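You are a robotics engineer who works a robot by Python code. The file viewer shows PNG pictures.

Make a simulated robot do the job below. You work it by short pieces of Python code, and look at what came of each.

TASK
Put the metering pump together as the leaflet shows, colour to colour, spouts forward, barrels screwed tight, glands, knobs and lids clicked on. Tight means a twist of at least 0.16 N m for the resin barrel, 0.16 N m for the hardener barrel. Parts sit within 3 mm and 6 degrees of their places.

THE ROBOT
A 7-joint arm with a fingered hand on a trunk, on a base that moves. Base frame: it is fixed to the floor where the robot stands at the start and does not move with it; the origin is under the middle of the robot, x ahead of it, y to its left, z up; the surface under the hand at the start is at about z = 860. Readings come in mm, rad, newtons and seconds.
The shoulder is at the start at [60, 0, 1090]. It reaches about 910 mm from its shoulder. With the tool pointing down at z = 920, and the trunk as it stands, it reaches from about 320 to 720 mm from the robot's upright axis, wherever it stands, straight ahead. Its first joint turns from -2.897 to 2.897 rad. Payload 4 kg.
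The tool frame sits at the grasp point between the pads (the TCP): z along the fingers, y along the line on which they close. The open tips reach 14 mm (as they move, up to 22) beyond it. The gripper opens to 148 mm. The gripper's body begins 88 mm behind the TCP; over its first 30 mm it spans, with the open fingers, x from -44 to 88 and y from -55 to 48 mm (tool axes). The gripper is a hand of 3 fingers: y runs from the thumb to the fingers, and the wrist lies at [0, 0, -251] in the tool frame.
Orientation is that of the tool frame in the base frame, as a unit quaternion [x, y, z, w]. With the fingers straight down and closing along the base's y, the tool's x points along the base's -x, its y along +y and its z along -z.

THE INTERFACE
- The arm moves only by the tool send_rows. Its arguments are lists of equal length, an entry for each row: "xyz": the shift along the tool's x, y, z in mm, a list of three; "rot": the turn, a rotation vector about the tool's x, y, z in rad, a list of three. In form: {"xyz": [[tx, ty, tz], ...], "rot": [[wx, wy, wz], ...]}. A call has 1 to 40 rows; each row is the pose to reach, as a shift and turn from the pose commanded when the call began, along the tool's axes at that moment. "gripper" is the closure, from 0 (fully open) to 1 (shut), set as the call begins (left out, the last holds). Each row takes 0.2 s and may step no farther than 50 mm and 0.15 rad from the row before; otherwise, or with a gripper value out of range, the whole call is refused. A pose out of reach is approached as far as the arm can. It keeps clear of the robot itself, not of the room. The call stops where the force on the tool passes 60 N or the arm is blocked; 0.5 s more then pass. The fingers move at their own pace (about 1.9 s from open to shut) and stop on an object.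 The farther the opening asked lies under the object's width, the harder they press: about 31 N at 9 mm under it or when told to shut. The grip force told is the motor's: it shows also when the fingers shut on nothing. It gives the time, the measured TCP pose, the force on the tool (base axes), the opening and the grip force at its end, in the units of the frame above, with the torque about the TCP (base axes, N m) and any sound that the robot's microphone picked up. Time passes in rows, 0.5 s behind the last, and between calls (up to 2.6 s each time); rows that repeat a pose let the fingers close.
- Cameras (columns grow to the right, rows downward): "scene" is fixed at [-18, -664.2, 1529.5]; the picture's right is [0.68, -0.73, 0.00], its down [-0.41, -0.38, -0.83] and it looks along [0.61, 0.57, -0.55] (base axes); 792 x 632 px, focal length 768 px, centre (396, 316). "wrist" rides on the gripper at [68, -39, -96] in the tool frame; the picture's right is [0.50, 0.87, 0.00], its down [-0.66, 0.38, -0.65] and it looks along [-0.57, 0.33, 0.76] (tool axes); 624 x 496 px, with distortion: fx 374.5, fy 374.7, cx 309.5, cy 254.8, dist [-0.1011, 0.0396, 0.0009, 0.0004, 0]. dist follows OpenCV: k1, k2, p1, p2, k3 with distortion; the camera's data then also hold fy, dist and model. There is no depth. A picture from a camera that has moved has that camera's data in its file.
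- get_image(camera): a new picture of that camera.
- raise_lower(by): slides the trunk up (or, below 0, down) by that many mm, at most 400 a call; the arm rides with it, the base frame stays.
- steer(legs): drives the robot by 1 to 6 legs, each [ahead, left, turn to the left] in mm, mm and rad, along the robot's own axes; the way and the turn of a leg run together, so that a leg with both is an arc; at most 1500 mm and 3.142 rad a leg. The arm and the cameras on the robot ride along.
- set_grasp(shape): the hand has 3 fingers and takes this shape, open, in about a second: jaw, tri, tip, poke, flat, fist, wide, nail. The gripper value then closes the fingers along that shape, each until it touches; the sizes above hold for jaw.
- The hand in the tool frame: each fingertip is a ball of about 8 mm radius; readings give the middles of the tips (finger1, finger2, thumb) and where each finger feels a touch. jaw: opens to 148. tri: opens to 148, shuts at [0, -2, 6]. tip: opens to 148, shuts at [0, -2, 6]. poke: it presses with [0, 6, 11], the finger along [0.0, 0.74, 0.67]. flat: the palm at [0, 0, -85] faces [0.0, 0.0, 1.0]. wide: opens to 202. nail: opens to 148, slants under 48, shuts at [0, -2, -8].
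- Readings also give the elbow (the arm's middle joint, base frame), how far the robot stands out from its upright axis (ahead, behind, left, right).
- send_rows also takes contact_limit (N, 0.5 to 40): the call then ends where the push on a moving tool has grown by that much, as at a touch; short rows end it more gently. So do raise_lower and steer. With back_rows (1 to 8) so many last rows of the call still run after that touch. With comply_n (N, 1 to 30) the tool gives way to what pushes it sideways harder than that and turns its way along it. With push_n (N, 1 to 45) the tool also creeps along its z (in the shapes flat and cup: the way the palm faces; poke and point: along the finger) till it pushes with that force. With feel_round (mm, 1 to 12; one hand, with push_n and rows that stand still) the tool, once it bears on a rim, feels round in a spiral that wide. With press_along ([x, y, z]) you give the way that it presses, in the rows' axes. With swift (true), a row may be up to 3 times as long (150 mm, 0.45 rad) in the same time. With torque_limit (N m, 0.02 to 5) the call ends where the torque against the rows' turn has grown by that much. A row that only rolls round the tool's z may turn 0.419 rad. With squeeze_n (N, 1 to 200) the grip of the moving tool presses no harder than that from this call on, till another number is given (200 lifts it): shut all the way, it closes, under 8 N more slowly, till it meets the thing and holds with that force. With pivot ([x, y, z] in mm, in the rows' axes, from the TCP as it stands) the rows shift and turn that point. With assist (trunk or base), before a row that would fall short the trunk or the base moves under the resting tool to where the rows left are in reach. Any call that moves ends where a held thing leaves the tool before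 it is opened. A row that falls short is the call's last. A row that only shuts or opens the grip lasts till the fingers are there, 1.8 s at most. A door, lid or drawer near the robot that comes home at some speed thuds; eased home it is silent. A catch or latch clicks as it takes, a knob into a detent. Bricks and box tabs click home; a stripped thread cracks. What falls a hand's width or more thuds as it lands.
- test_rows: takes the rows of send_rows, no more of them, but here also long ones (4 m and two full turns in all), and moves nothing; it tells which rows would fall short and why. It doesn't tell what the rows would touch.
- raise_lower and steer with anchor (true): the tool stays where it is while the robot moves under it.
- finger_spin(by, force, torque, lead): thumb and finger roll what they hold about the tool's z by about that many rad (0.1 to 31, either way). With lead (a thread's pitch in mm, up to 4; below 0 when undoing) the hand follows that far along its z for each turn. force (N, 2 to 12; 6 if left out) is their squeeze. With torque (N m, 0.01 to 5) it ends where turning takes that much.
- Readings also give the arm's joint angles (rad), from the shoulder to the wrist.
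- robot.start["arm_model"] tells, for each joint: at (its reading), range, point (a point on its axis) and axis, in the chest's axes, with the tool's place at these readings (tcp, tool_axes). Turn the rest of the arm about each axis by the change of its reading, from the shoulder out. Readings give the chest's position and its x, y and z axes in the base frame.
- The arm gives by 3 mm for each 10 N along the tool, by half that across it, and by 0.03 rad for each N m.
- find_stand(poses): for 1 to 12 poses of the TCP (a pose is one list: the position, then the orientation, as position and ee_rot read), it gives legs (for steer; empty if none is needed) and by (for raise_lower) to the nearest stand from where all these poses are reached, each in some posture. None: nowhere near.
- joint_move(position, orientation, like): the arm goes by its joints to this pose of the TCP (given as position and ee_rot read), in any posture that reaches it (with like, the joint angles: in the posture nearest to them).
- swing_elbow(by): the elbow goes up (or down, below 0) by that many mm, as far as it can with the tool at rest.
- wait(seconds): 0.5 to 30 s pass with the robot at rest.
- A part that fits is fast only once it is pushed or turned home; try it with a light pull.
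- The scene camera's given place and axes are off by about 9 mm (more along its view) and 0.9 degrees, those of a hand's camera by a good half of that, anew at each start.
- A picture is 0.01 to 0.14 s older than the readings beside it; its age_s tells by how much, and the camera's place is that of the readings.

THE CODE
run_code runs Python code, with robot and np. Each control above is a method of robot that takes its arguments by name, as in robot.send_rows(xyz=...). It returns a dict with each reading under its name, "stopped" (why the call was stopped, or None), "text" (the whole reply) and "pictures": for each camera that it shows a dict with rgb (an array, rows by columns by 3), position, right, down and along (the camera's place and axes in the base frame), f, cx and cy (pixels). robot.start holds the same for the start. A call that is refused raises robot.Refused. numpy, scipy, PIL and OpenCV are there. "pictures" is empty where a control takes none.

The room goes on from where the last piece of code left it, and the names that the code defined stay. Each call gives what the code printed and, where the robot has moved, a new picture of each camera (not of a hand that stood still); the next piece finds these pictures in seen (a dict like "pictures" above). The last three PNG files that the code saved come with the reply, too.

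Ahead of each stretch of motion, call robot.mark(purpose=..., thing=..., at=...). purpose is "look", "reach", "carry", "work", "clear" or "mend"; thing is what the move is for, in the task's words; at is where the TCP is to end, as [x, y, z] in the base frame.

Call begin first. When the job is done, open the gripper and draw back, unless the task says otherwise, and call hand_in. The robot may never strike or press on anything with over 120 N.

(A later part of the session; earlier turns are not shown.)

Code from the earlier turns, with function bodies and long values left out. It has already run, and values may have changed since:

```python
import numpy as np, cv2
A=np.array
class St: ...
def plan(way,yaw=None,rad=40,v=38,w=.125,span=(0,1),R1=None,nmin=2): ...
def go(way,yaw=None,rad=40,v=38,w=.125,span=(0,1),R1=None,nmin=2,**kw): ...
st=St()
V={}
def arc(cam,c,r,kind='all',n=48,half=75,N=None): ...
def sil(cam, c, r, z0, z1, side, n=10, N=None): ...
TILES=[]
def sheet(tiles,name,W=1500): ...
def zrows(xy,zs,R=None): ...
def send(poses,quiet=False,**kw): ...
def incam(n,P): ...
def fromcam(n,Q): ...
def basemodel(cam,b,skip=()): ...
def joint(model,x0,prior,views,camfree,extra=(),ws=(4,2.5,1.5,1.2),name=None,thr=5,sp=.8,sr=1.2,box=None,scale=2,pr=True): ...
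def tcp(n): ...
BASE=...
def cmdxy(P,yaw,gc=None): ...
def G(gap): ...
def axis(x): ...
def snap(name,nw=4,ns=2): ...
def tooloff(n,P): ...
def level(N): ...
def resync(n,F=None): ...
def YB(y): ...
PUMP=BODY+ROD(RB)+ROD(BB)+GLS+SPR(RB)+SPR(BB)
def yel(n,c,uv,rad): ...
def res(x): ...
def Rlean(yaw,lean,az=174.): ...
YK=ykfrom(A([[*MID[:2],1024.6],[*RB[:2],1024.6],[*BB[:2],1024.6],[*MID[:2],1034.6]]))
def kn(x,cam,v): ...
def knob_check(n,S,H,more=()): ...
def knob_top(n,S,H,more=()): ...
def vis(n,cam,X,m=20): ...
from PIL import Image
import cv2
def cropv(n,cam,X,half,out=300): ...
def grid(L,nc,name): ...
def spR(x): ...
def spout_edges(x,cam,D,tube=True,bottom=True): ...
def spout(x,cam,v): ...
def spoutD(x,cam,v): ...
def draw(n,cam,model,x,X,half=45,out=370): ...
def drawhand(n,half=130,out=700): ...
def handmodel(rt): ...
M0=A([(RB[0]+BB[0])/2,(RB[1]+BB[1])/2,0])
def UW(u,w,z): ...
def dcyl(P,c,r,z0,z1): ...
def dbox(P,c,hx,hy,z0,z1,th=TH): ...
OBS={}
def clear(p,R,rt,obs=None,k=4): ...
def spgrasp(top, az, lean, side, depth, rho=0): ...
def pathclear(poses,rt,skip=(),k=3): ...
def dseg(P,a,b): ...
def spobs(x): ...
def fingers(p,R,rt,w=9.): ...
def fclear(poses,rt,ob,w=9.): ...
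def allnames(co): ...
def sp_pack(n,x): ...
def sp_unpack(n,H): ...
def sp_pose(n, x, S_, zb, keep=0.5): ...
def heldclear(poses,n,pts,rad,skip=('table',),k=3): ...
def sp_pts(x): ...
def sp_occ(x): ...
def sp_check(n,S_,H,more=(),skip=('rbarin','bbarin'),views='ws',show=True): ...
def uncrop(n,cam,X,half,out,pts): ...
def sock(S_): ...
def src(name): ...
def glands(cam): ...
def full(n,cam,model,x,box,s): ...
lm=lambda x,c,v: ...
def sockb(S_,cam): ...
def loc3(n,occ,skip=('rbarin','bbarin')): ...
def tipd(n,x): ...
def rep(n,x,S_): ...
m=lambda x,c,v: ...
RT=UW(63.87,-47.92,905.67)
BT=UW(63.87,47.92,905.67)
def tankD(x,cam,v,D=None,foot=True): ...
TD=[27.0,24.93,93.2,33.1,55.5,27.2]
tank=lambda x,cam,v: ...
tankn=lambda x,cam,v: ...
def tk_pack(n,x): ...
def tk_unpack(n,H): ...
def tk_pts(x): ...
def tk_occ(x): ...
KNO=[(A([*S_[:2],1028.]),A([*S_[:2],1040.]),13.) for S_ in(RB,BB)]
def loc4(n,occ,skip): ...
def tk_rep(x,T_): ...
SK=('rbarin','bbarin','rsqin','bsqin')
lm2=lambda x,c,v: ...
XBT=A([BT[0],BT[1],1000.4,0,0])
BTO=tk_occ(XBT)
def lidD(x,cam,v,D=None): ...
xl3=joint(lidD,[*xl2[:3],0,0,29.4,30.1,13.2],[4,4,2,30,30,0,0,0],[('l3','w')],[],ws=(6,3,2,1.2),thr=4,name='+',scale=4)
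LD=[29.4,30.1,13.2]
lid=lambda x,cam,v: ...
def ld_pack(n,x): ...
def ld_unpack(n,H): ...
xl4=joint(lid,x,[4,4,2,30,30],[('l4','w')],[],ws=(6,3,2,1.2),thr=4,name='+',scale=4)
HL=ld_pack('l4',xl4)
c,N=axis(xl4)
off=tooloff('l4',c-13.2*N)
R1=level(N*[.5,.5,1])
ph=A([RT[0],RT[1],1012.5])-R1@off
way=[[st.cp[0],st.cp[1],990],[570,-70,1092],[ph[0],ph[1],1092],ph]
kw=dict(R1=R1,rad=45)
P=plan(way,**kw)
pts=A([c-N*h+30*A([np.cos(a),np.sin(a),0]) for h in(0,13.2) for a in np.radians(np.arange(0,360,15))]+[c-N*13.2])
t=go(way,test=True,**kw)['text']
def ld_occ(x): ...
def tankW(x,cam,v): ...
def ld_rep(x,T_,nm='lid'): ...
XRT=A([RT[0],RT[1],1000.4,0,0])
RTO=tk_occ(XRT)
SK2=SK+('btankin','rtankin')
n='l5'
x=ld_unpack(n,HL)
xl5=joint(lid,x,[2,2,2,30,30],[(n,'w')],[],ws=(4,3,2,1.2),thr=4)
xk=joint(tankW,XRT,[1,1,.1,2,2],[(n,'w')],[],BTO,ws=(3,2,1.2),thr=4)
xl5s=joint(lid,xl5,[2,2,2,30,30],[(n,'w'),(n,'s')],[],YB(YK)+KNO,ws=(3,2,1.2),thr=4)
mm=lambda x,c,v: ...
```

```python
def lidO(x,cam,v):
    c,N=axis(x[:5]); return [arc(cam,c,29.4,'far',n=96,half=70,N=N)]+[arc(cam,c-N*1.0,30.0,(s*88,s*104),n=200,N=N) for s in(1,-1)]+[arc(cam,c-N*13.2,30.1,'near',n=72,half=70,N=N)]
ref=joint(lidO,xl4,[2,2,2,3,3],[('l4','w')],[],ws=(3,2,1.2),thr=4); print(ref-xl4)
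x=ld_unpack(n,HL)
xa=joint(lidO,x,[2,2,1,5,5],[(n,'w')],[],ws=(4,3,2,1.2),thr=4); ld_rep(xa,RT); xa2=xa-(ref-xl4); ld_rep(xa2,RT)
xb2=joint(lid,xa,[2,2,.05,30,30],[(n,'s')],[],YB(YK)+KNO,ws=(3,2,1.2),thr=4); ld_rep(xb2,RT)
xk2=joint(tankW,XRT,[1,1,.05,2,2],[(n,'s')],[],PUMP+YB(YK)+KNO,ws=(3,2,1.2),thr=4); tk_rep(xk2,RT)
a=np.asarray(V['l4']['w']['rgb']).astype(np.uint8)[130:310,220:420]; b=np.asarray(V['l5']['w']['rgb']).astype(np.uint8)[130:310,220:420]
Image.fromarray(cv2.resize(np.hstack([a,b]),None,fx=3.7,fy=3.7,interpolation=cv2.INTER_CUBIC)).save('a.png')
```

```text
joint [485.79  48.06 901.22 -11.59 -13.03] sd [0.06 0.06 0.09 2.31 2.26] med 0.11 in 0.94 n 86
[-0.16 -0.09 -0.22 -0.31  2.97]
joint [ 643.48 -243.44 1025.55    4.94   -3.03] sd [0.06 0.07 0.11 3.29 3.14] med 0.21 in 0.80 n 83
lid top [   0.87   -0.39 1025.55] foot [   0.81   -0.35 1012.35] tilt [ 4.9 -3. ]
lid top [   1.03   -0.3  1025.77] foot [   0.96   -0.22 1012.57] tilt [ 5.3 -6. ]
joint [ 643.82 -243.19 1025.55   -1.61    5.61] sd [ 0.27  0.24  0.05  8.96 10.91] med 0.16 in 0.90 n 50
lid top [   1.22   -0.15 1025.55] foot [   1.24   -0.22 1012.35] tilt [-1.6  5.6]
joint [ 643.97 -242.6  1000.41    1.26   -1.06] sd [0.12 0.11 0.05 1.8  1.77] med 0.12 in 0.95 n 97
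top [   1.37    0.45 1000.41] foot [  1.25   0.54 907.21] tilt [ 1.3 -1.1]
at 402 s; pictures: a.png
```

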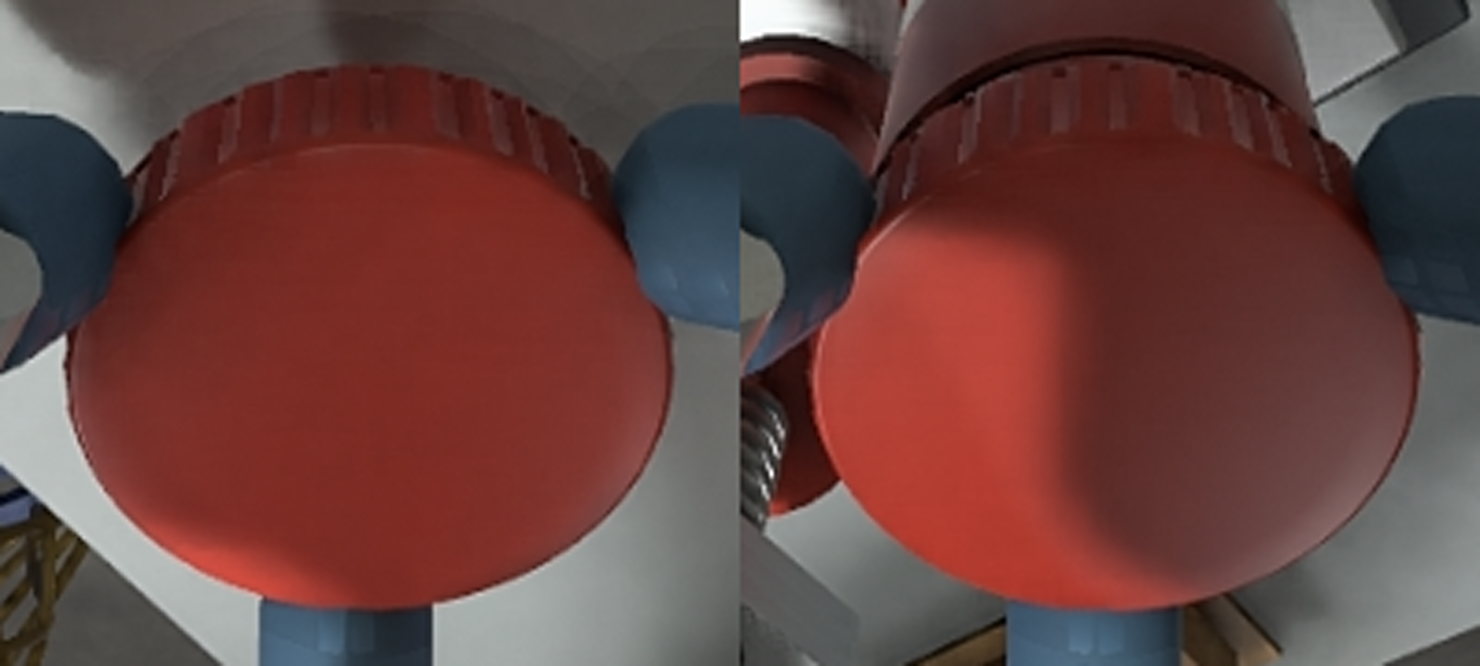

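```python
resync('l5'); p1=st.cp+[-.3,.62,0]; print(p1)
robot.mark(purpose='work',thing='red lid',at=[float(p1[0]),float(p1[1]),1004.5])
zs=[1024.5,1021.5,1019,1017.4]+list(np.arange(1016.1,1003,-1.25))
r=send(zrows(p1[:2],zs),contact_limit=3.5); print(r['stopped'])
snap('l6'); n='l6'; HL=ld_pack('l5',xa2)
def ld_now(n,T_,occ,H):
    x=ld_unpack(n,H); loc4(n,ld_occ(x)+occ,SK2); x=ld_unpack(n,H); ld_rep(x,T_,'expected')
    xa=joint(lidO,x,[2,2,1.5,20,20],[(n,'w')],[],ws=(4,3,2,1.2),thr=4); ld_rep(xa,T_)
    xs_=joint(lid,xa,[.4,.4,3,30,30],[(n,'s')],[],YB(YK)+KNO,ws=(3,2,1.2),thr=4); ld_rep(xs_,T_,'scene')
    grid([draw(n,'w',lid,xa,T_+[0,0,95],52,750),draw(n,'s',lid,xa,T_+[0,0,85],52,750)],2,'a.png'); return xa
xa=ld_now(n,RT,BTO+RTO,HL)
```

```text
resync by [ 0.29 -0.18  0.17]
[ 641.91 -241.77 1028.02]
t 405.6 p [ 642.5 -240.9 1007. ] yaw -160.8 tilt [-8.6  2.6] p-cmd [0. 0. 0.] F [0.2, -0.1, 1.2] T [0.02, 0.01, 0.0] gap 53.5 gf 14.0 STOP: stopped in row 15: the force on the tool changed by as much as was asked; the commanded pose now lies on the row's line, as far along as the tool got
   > touch: [[26.6, 15.7, 4.5], [-25.0, 16.4, 5.0], [-0.2, -28.6, 5.3]]
   > joints allow a turn about the tool's z of: [1.92, -4.712]
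   > stopped in row 15: the force on the tool changed by as much as was asked; the commanded pose now lies on the row's line, as far along as the tool got
stopped in row 15: the force on the tool changed by as much as was asked; the commanded pose now lies on the row's line, as far along as the tool got
joint [] sd [] med 0.14 in 0.94 n 157
   l6 [-0.95  1.02  1.    0.05  0.05  0.42] tcp [ 641.78 -241.07 1006.6 ] cmd [ 641.91 -241.77 1007.  ] read [ 642.5 -240.9 1007. ]
expected top [   0.61    1.01 1004.76] foot [  0.57   1.09 991.56] tilt [ 2.7 -5.9]
joint [ 642.54 -241.93 1004.63  -16.2     7.36] sd [0.07 0.08 0.11 3.89 3.72] med 0.11 in 0.91 n 80
lid top [  -0.07    1.11 1004.63] foot [  0.15   1.02 991.44] tilt [-16.2   7.4]
joint [ 642.45 -241.78 1004.75    0.26   -6.14] sd [ 0.38  0.37  0.35 13.7  15.93] med 0.19 in 0.96 n 25
scene top [  -0.15    1.26 1004.75] foot [ -0.16   1.34 991.55] tilt [ 0.3 -6.1]
at 406 s; pictures: scene, wrist, a.png
```

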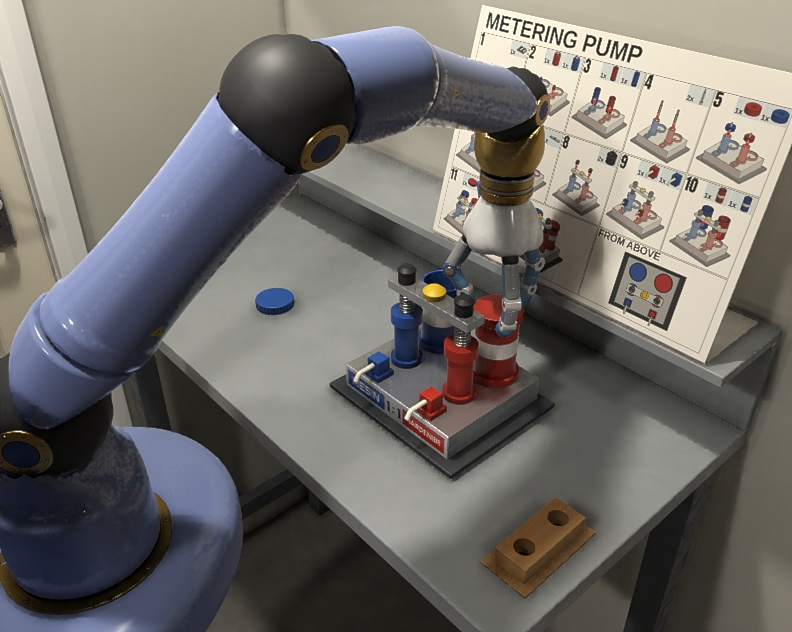

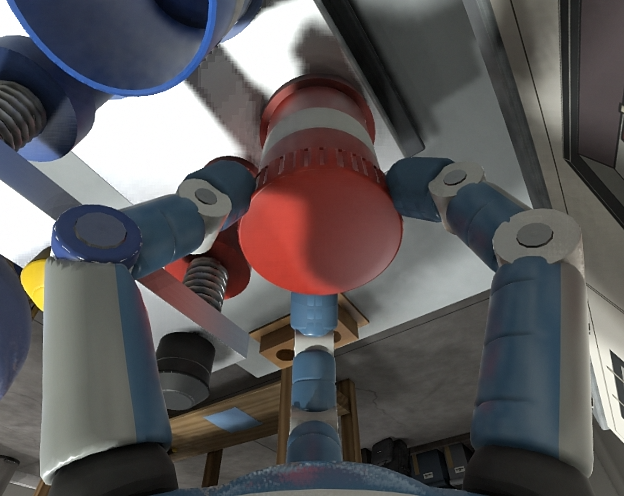

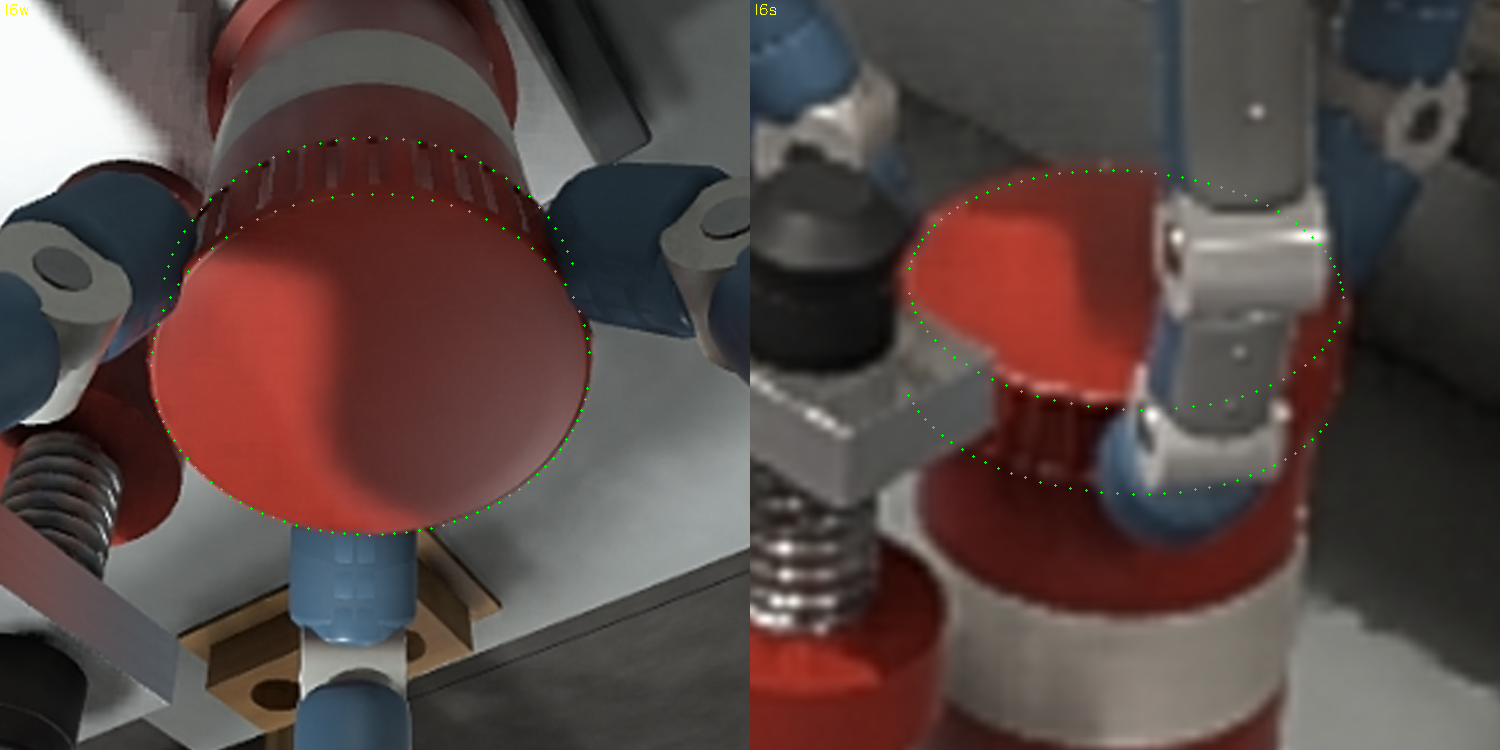

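```python
resync('l6',[0,0,1.2]); z=st.cp[2]; xy=st.cp[:2]+[0,-.3]
r=send(zrows(xy,[z-d for d in(1,2,3,4,5,5.8,5.8)]),contact_limit=14); print(r['stopped'])
snap('l7'); HL=ld_pack('l6',xa); xa=ld_now('l7',RT,BTO+RTO,HL)
```

```text
resync by [-0.13  0.69 -0.36]
t 407.2 p [ 641.6 -241.4 1004.6] yaw -160.8 tilt [-10.2   0.3] p-cmd [-0.18 -0.03  3.76] F [-0.2, -1.3, 11.0] T [0.02, -0.02, 0.02] gap 54.0 gf 13.9  
   > touch: [[27.1, 16.5, 5.5], [-24.1, 16.2, 4.5], [1.4, -26.8, 5.1]]
   > joints allow a turn about the tool's z of: [1.92, -4.712]
   > heard: snap
None
joint [] sd [] med 0.17 in 0.89 n 140
   l7 [ 0.08  0.11 -0.33  0.02  1.45 -0.45] tcp [ 641.62 -241.59 1004.54] cmd [ 641.78 -241.37 1000.84] read [ 641.6 -241.4 1004.6]
expected top [  -0.24    0.59 1002.57] foot [ -0.02   0.51 989.37] tilt [-16.3   6.6]
joint [ 642.27 -242.8  1002.47   10.72    8.66] sd [0.08 0.07 0.13 3.93 4.44] med 0.14 in 0.85 n 78
lid top [  -0.34    0.24 1002.47] foot [ -0.48   0.13 989.27] tilt [10.7  8.7]
joint [ 642.16 -242.6  1004.62   -5.93  -17.06] sd [ 0.36  0.32  0.35 11.92 15.61] med 0.09 in 1.00 n 29
scene top [  -0.44    0.44 1004.62] foot [ -0.37   0.67 991.42] tilt [ -5.9 -17.1]
at 407 s; pictures: scene, wrist, a.png
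```

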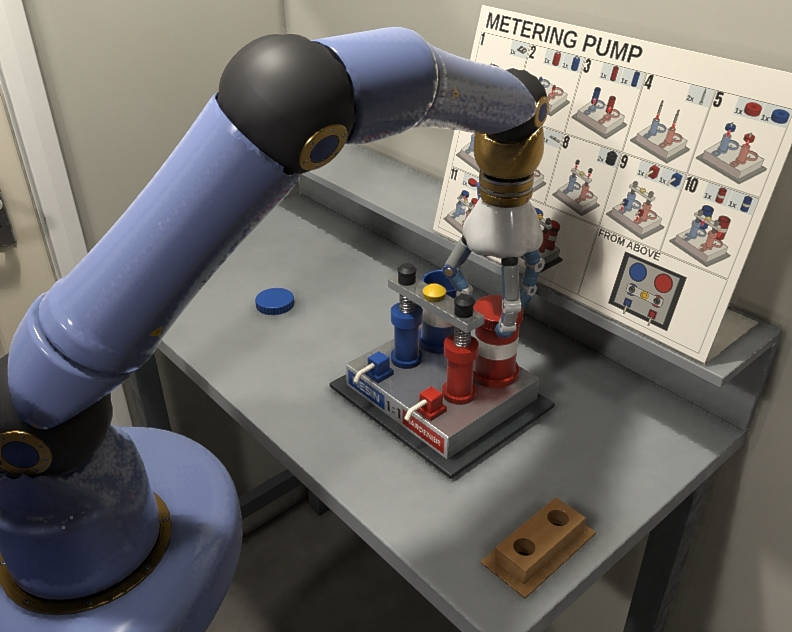

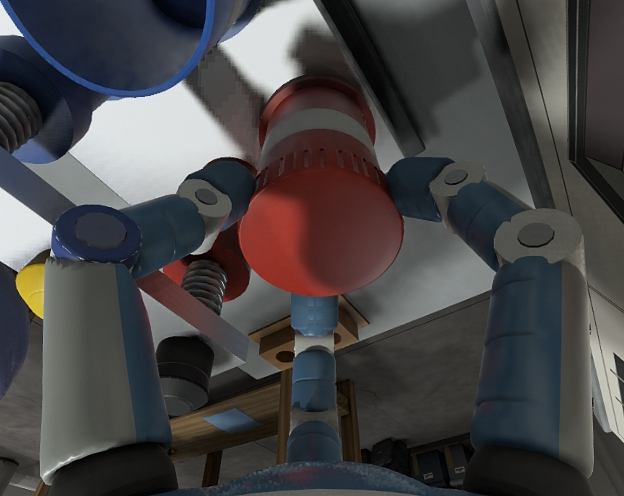

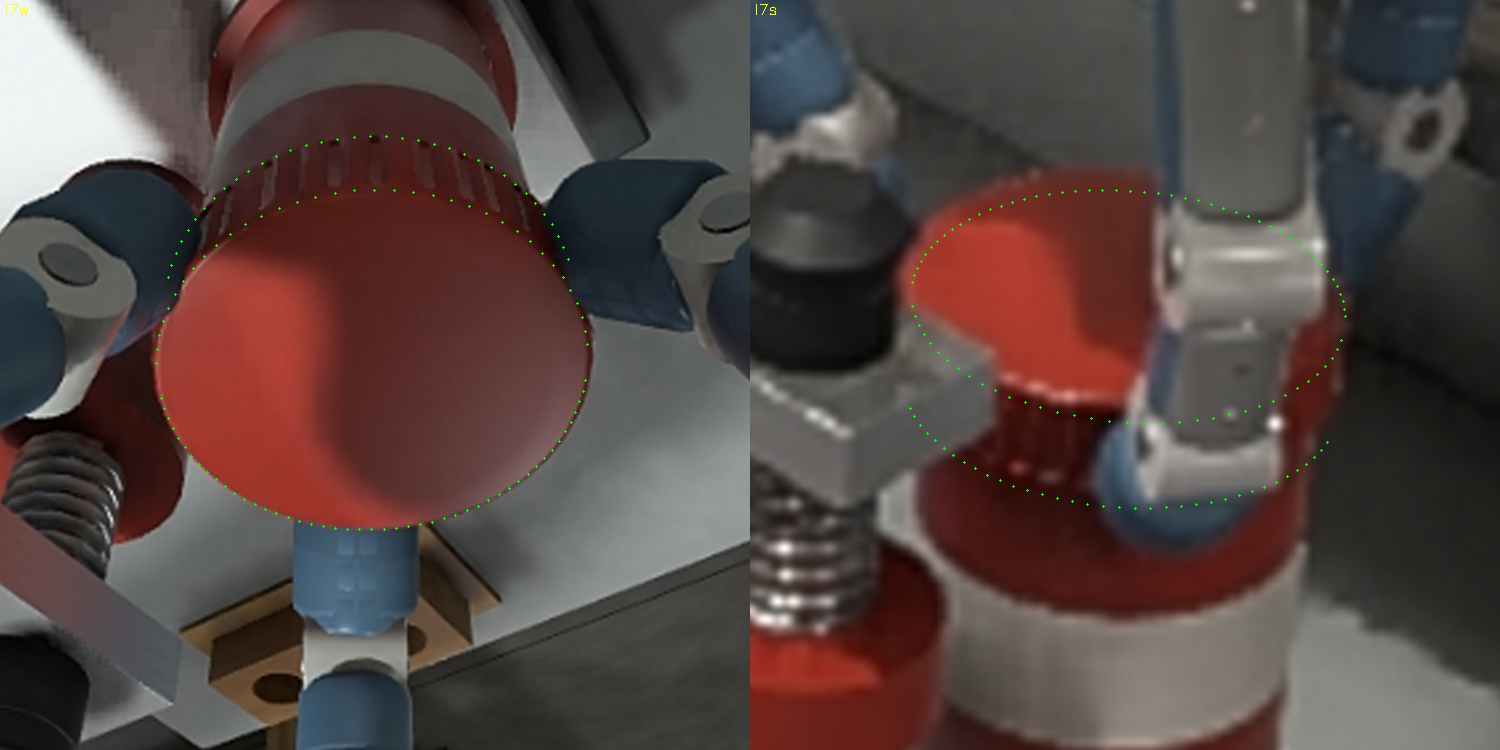

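```python
OBS['rlid']=lambda P:dcyl(P,RT,30.1,990,1004)
pre=A([605,148.3,905.]); q=st.cp+[0,0,3.6]
robot.mark(purpose='clear',thing='red lid',at=[float(q[0]),float(q[1]),1070.])
r=send([(q-[0,0,1.6],st.cR),(q,st.cR)])
r=send([(q,st.cR)],gripper=G(69))
way=[[q[0],q[1],1075],[645,-60,1075],[605,148.3,990],pre]
kw=dict(yaw=-151,span=(.2,.8),rad=40)
P=plan(way,**kw); pc=pathclear(P,42,k=6); print(len(P),pc)
t=go(way+[[605,148.3,873]],test=True,**kw)['text']
if 'every row is in reach' in t and pc[0][0]>2:
    robot.mark(purpose='reach',thing='blue lid',at=[605,148.3,874.5])
    r=go(way,**kw)
    snap('n1'); TILES.clear()
    xl=joint(lid,[605,148.3,871.3,0,0],[4,4,1,0,0],[('n1','w')],[],ws=(10,6,3,2,1.2),thr=4,name='+',scale=4)
    xx=joint(lid,[RT[0],RT[1],1003.5,0,0],[.5,.5,3,30,30],[('n1','s')],[],YB(YK)+KNO,ws=(3,2,1.2),thr=4,name='+',scale=8); ld_rep(xx,RT)
    sheet(TILES,'a.png')
```

```text
t 408.1 p [ 642.2 -240.6 1005.2] yaw -160.8 tilt [-8.6  2.6] p-cmd [0.42 0.77 0.76] F [-0.6, -0.9, 3.0] T [0.03, 0.04, -0.01] gap 53.7 gf 14.5  
   > touch: [[27.0, 15.7, 4.9], [-23.9, 15.6, 5.1], [0.7, -28.3, 4.3]]
   > joints allow a turn about the tool's z of: [1.92, -4.712]
t 409.3 p [ 642.1 -241.9 1004.7] yaw -160.8 tilt [-8.6  2.6] p-cmd [ 0.32 -0.53  0.26] F [-0.3, -0.8, -0.2] T [-0.01, 0.03, -0.01] gap 69.3 gf 0.0  
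   > mean force: [-0.17, -0.02, 1.67]
   > joints allow a turn about the tool's z of: [1.92, -4.712]
18 [(2.3, 'rlid', 'f10', 0), (6.1, 'rtank', 'f10', 0), (10.8, 'shelf', 'f10', 0), (12.5, 'yoke', 'th1', 0), (15.2, 'btank', 'th0', 0), (15.4, 'leaflet', 'f10', 0)]
every row is in reach
fingertips at the last pose, as now bent (base frame): [[649.0, 148.0, 867.0], [584.0, 113.0, 868.0], [586.0, 185.0, 868.0]]
t 413.4 p [606.1 149.4 903.9] yaw -150.8 tilt [-1.9 -0.5] p-cmd [ 1.1  1.1 -1.1] F [0.4, 0.0, -0.3] T [-0.02, -0.03, 0.0] gap 68.7 gf 0.1  
   > joints allow a turn about the tool's z of: [2.094, -5.236]
joint [604.98 148.3  871.64] sd [0.05 0.06 0.11] med 0.34 in 0.65 n 100
joint [ 642.4  -242.91 1004.09  -19.19  -11.48] sd [0.42 0.28 0.33 4.12 4.34] med 0.13 in 0.95 n 95
lid top [  -0.2     0.14 1004.09] foot [  0.05   0.29 990.9 ] tilt [-19.2 -11.5]
at 413 s; pictures: scene, wrist, a.png
```

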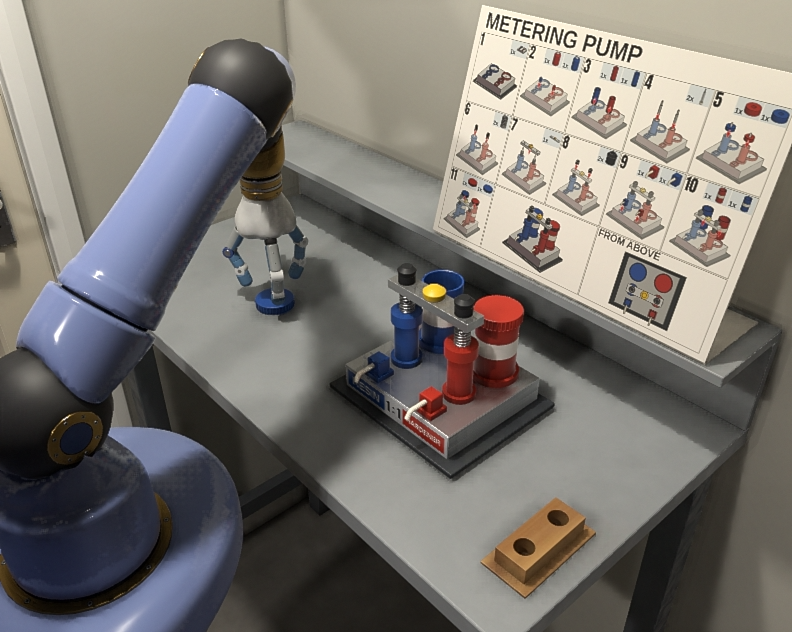

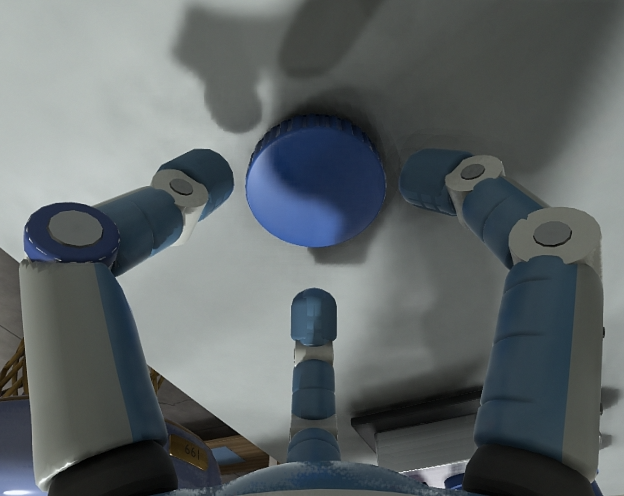

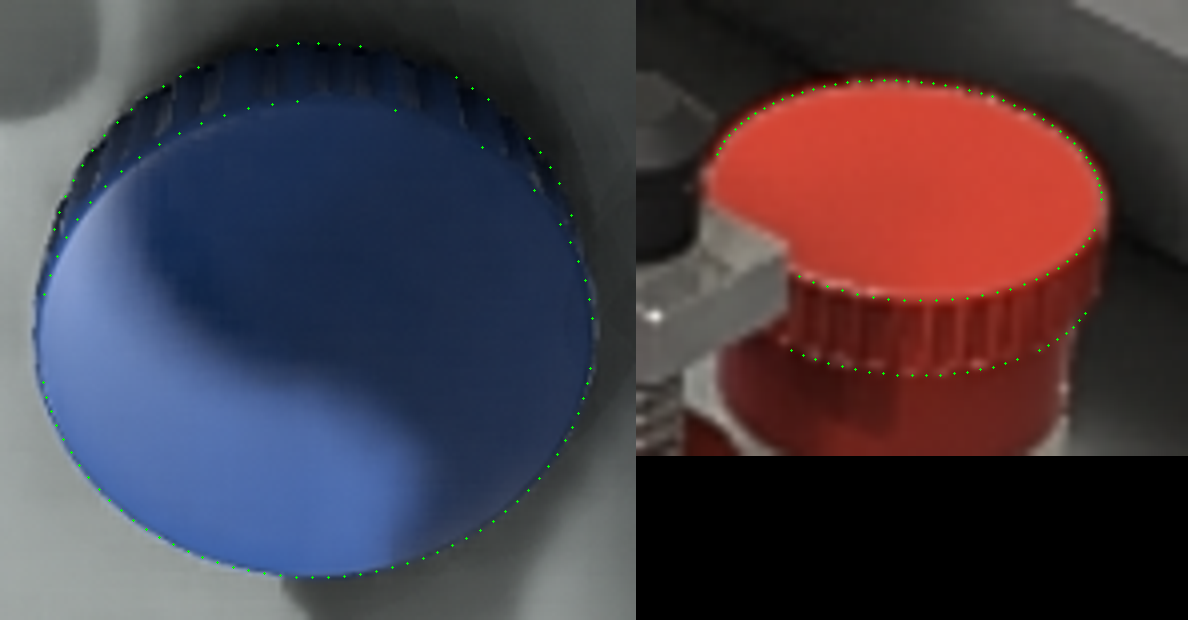

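```python
xy=cmdxy(xl,-151,[-0.2,0.8]); print(xy)
robot.mark(purpose='reach',thing='blue lid',at=[float(xy[0]),float(xy[1]),874.5])
r=send(zrows(xy,[898,891,885,880.5,878,876.6,875.6,874.8,874.0,873.2,872.4]),contact_limit=2.5); print(r['stopped'],st.cp)
if r['stopped'] and st.p[2]<877.5:
    r=send([(st.cp,st.cR)]*3,gripper=1,squeeze_n=14)
snap('n3'); TILES.clear()
xl3=joint(lidO,[*xl[:2],871.5,0,0],[4,4,2,10,10],[('n3','w')],[],ws=(6,3,2,1.2),thr=4,name='+',scale=4); print(tooloff('n3',xl3[:3]),V['n3']['tips'])
TILES.append(Image.fromarray(cropv('n3','s',xl3[:3],55,600))); sheet(TILES,'a.png')
```

```text
[604.77 149.09]
t 416.4 p [606.4 150.2 875.3] yaw -150.9 tilt [-3.4 -2.9] p-cmd [0. 0. 0.] F [-0.6, -0.5, 2.4] T [-0.07, -0.02, 0.02] gap 67.5 gf 0.0 STOP: stopped in row 11: the force on the tool changed by as much as was asked; the commanded pose now lies on the row's line, as far along as the tool got
   > touch: [[37.7, 20.9, 15.1], [-38.2, 20.0, 15.4], -]
   > joints allow a turn about the tool's z of: [2.094, -5.236]
   > stopped in row 11: the force on the tool changed by as much as was asked; the commanded pose now lies on the row's line, as far along as the tool got
stopped in row 11: the force on the tool changed by as much as was asked; the commanded pose now lies on the row's line, as far along as the tool got [604.77 149.09 875.3 ]
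t 417.6 p [605.5 148.8 874. ] yaw -150.9 tilt [-3.4 -2.9] p-cmd [ 0.73 -0.29 -1.3 ] F [0.5, -0.2, 0.4] T [-0.01, -0.01, -0.01] gap 54.6 gf 14.4  
   > mean force: [0.25, -0.38, 2.34]
   > touch: [[28.3, 14.9, 5.8], [-26.0, 16.0, 4.8], [0.8, -28.2, 5.2]]
   > joints allow a turn about the tool's z of: [2.094, -5.236]
joint [605.3  148.3  872.79  -4.19 -17.79] sd [0.09 0.08 0.13 3.94 4.3 ] med 0.13 in 0.85 n 71
[0.08 0.95 2.11] [[ 31.4  17.7   4.9]
 [-30.   17.3   5.5]
 [ -0.6 -33.6   5. ]]
at 418 s; pictures: scene, wrist, a.png
```

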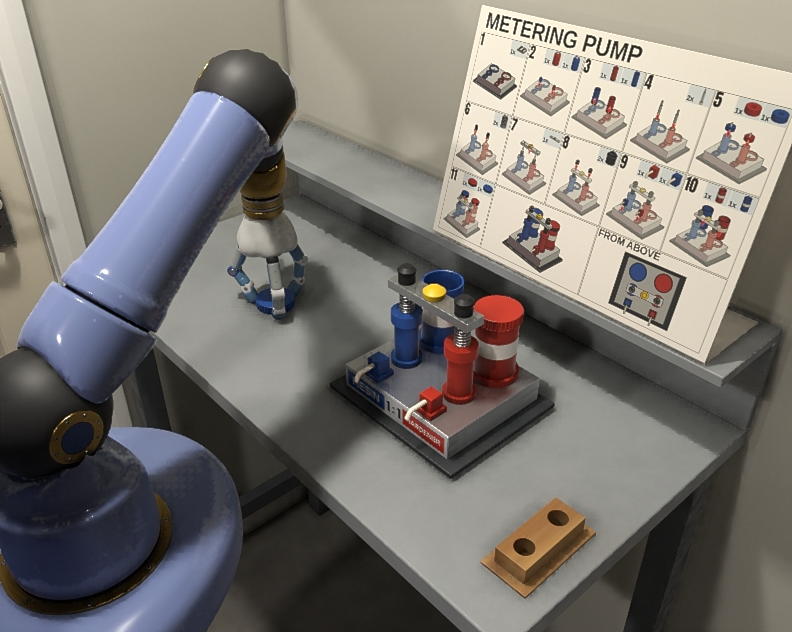

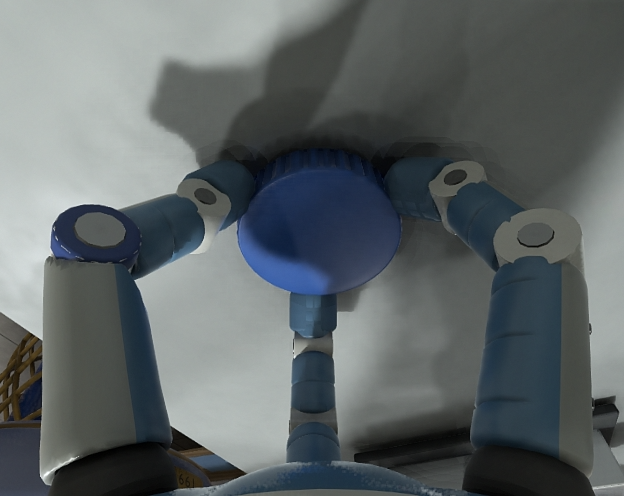

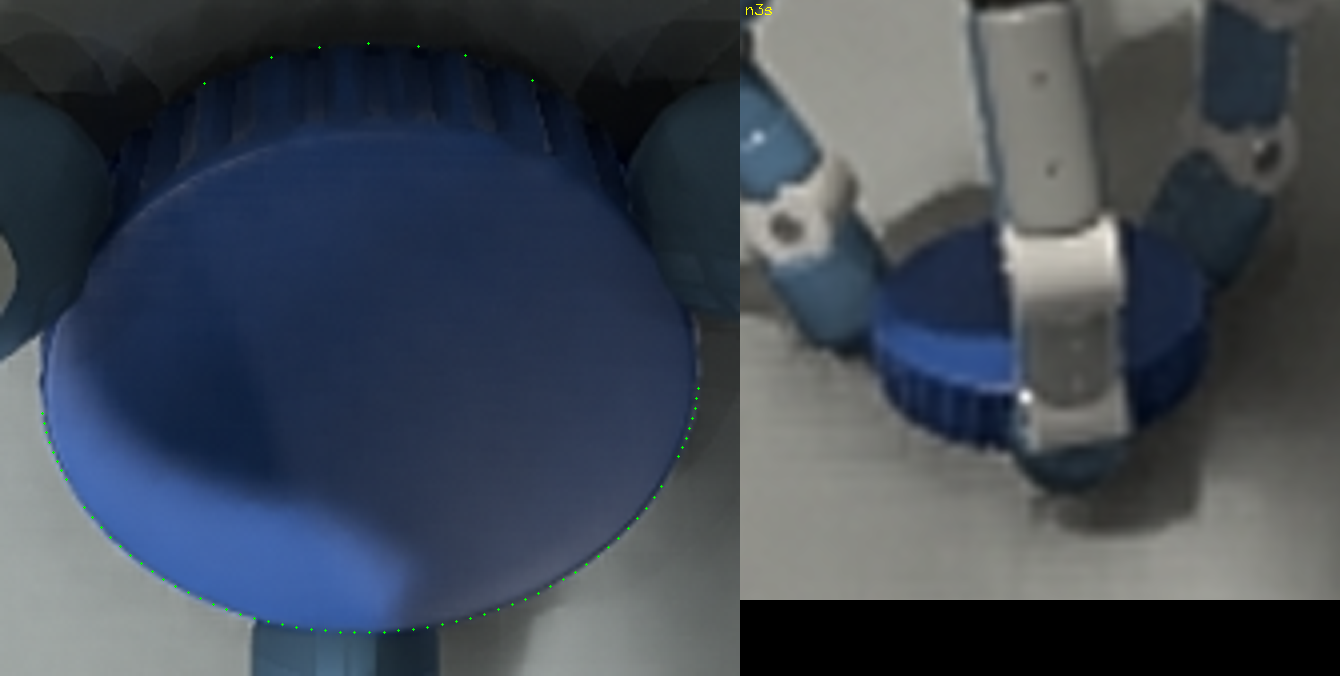

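```python
xl3[3:5]=[-2,-6]
HL=ld_pack('n3',xl3)
c,N=axis(xl3); off=tooloff('n3',c-13.2*N)
ph=A([BT[0],BT[1],1012.5])-st.cR@off; print(off,ph)
way=[[st.cp[0],st.cp[1],970],[650,-10,1072],[ph[0],ph[1],1072],ph]
kw=dict(rad=35)
P=plan(way,**kw); pts=A([c-N*h+30*A([np.cos(a),np.sin(a),0]) for h in(0,13.2) for a in np.radians(np.arange(0,360,15))]+[c-N*13.2])
pc=pathclear(P,35,k=5); hc=heldclear(P,'n3',pts,0,k=4); print(len(P),pc,hc)
t=go(way,test=True,**kw)['text']
if 'every row is in reach' in t and pc[0][0]>6 and hc[0][0]>6:
    robot.mark(purpose='carry',thing='blue lid',at=[float(ph[0]),float(ph[1]),1006.])
    r=go(way,**kw)
    snap('n5'); n='n5'
    RLO=ld_occ(A([RT[0],RT[1],1003.5,0,0]))
    x=ld_unpack(n,HL); loc4(n,ld_occ(x)+BTO+RTO+RLO,SK2); x=ld_unpack(n,HL); ld_rep(x,BT,'expected')
    xa=joint(lidO,x,[2,2,1,8,8],[(n,'w')],[],ws=(4,3,2,1.2),thr=4); ld_rep(xa,BT)
    xk=joint(tankW,XBT,[1,1,.1,2,2],[(n,'w')],[],ws=(3,2,1.2),thr=4); tk_rep(xk,BT)
    xb2=joint(lid,xa,[2,2,.05,30,30],[(n,'s')],[],YB(YK)+KNO+[(M0+[0,0,1026],M0+[0,0,1030],15)],ws=(3,2,1.2),thr=4); ld_rep(xb2,BT,'scene')
    mm=lambda x,c,v:lid(x,c,v)+tankW(xk,c,v)+basemodel(c,BASE,SK2)
    grid([draw(n,'w',mm,xa,BT+[0,0,95],52,750),draw(n,'s',mm,xa,BT+[0,0,85],52,750)],2,'a.png')
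```

```text
[ 0.13  0.85 15.31] [ 652.14 -147.05 1027.81]
15 [(9.4, 'table', 'f10', 0), (14.7, 'btank', 'f10', 14), (16.1, 'yoke', 'f21', 14), (26.8, 'leaflet', 'f10', 14), (26.9, 'rlid', 'f20', 14)] [(11.6, 'btank', 14), (20.1, 'yoke', 13), (21.8, 'bknob', 12), (24.2, 'bspring', 14)]
every row is in reach
fingertips at the last pose, as now bent (base frame): [[689.0, -147.0, 1022.0], [636.0, -177.0, 1022.0], [637.0, -118.0, 1022.0]]
t 421.1 p [ 652.3 -147.3 1028.3] yaw -150.8 tilt [-1.9 -0.5] p-cmd [ 0.16 -0.25  0.49] F [-0.7, -0.2, 0.7] T [-0.01, -0.02, -0.05] gap 54.2 gf 14.0  
   > touch: [[27.2, 16.3, 4.8], [-24.5, 16.1, 5.5], [0.5, -26.2, 5.6]]
   > joints allow a turn about the tool's z of: [1.92, -4.712]
joint [] sd [] med 0.12 in 0.92 n 145
   n5 [-0.59  1.19 -1.3   0.03 -0.35  0.42] tcp [ 652.96 -147.13 1027.17] cmd [ 652.14 -147.05 1027.81] read [ 652.3 -147.3 1028.3]
expected top [   0.83   -0.19 1025.06] foot [   0.8    -0.12 1011.86] tilt [ 1.9 -5.5]
joint [ 653.82 -148.4  1024.83    7.2   -18.62] sd [0.07 0.07 0.12 3.53 3.21] med 0.13 in 0.95 n 84
lid top [   1.16   -0.67 1024.83] foot [   1.06   -0.42 1011.63] tilt [  7.2 -18.6]
joint [ 652.25 -147.77 1000.42   -0.25    2.32] sd [0.06 0.05 0.1  1.28 1.  ] med 0.15 in 0.86 n 103
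top [  -0.41   -0.04 1000.42] foot [ -0.39  -0.26 907.22] tilt [-0.3  2.3]
joint [ 653.49 -148.91 1024.82   -6.55  -16.99] sd [ 0.31  0.29  0.05  9.25 11.45] med 0.13 in 0.97 n 40
scene top [   0.83   -1.18 1024.82] foot [   0.91   -0.96 1011.63] tilt [ -6.5 -17. ]
at 421 s; pictures: scene, wrist, a.png
```

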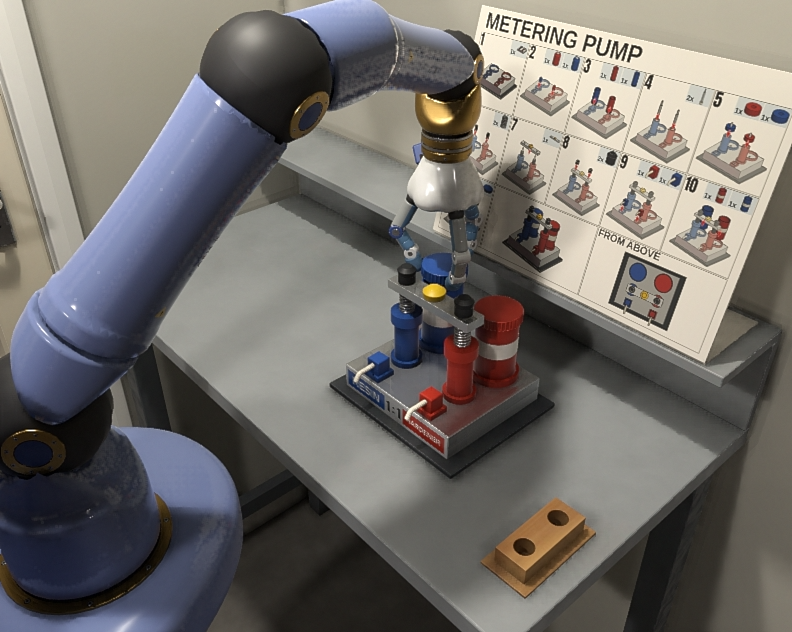

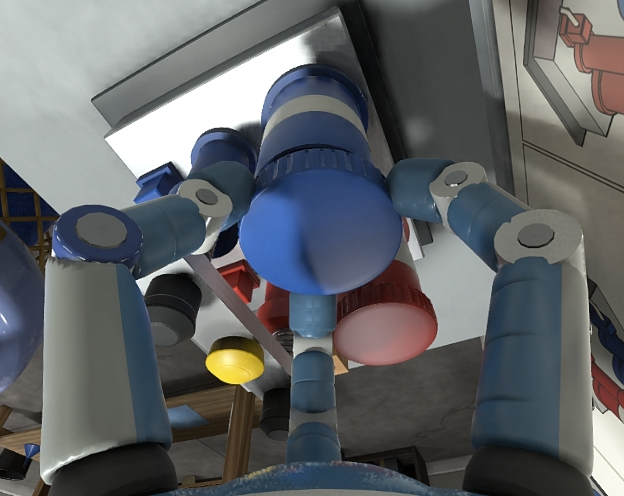

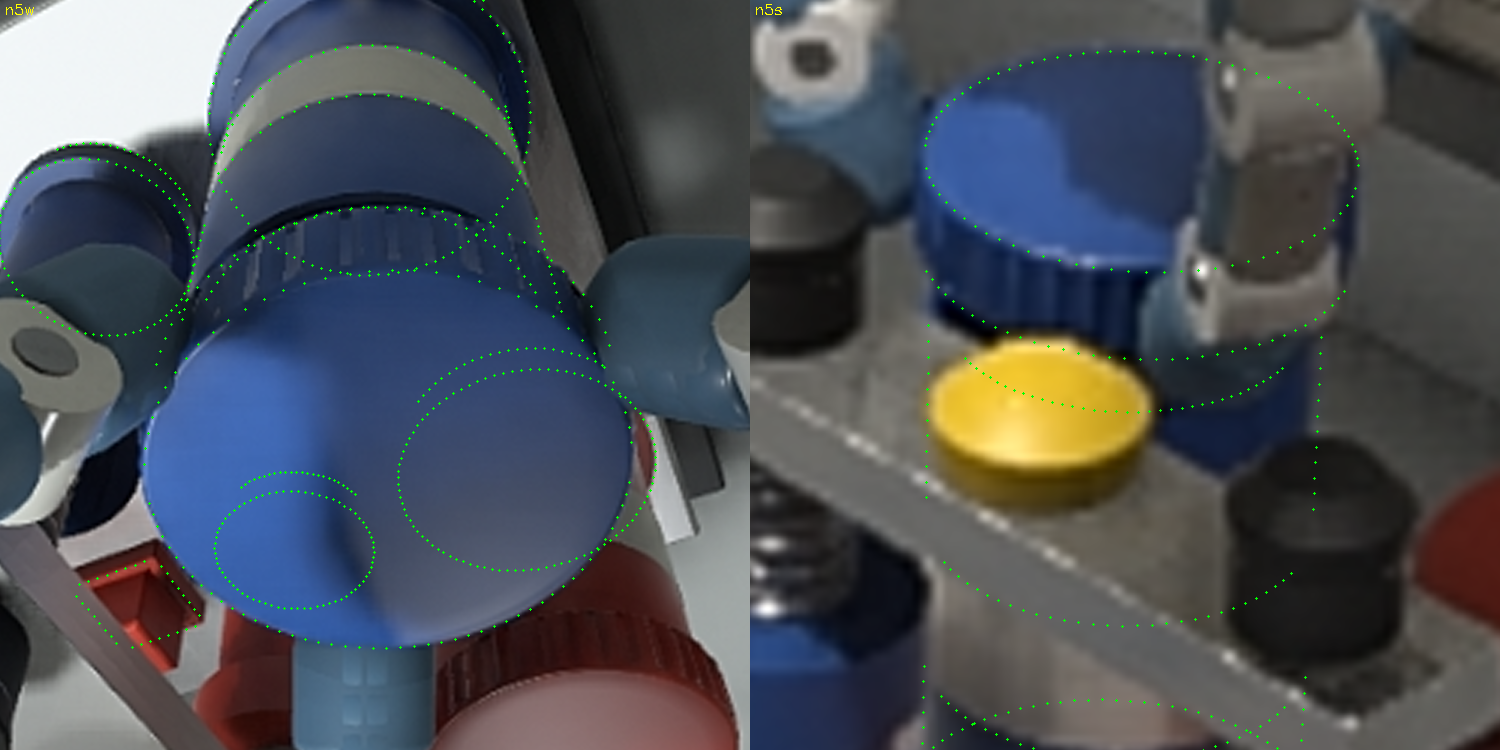

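```python
resync('n5'); R1=level([.002,-.010,1]); p,R=tcp('n5'); c,N=axis(xa); foot=c-13.2*N
shift=(R1@st.cR.T)@(foot-p)-(foot-p)
p1=st.cp+[-1.25,.7,0]-shift*[1,1,0]; print(p1,shift)
robot.mark(purpose='work',thing='blue lid',at=[float(p1[0]),float(p1[1]),1004.5])
zs=[1024.5,1021.5,1019,1017.4]+list(np.arange(1016.1,1003,-1.25))
r=send(zrows(p1[:2],zs,R1),contact_limit=3.5); print(r['stopped'])
snap('n6'); HL=ld_pack('n5',xa)
xa=ld_now('n6',BT,BTO+RTO+RLO,HL)
```

```text
resync by [ 0.82 -0.07 -0.24]
[ 651.68 -146.27 1027.57] [ 0.03 -0.16  0.01]
t 423.1 p [ 652.  -146.  1016.5] yaw -150.8 tilt [-15.5  -4. ] p-cmd [0. 0. 0.] F [-0.4, -0.9, 1.1] T [-0.06, -0.02, -0.02] gap 54.4 gf 13.5 STOP: stopped in row 8: the force on the tool changed by as much as was asked; the commanded pose now lies on the row's line, as far along as the tool got
   > touch: [[27.5, 16.0, 5.3], [-24.9, 16.2, 5.5], [0.3, -27.5, 3.6]]
   > joints allow a turn about the tool's z of: [1.92, -4.712]
   > stopped in row 8: the force on the tool changed by as much as was asked; the commanded pose now lies on the row's line, as far along as the tool got
stopped in row 8: the force on the tool changed by as much as was asked; the commanded pose now lies on the row's line, as far along as the tool got
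joint [] sd [] med 0.16 in 0.95 n 150
   n6 [-0.45  0.64 -1.05 -0.43 -0.32 -0.6 ] tcp [ 651.08 -145.99 1016.29] cmd [ 651.68 -146.27 1016.5 ] read [ 652.  -146.  1016.5]
expected top [  -0.72    0.44 1013.97] foot [  -0.77    0.51 1000.77] tilt [ 3.7 -5.1]
joint [ 652.06 -147.52 1013.98    6.88   -6.35] sd [0.08 0.08 0.12 4.19 3.44] med 0.09 in 0.90 n 79
lid top [  -0.6     0.21 1013.98] foot [  -0.69    0.3  1000.78] tilt [ 6.9 -6.4]
joint [ 651.97 -147.4  1014.06    0.76  -17.87] sd [ 0.33  0.3   0.35  8.8  13.84] med 0.17 in 0.84 n 37
scene top [  -0.69    0.33 1014.06] foot [  -0.7     0.56 1000.86] tilt [  0.8 -17.9]
at 423 s; pictures: scene, wrist, a.png
```

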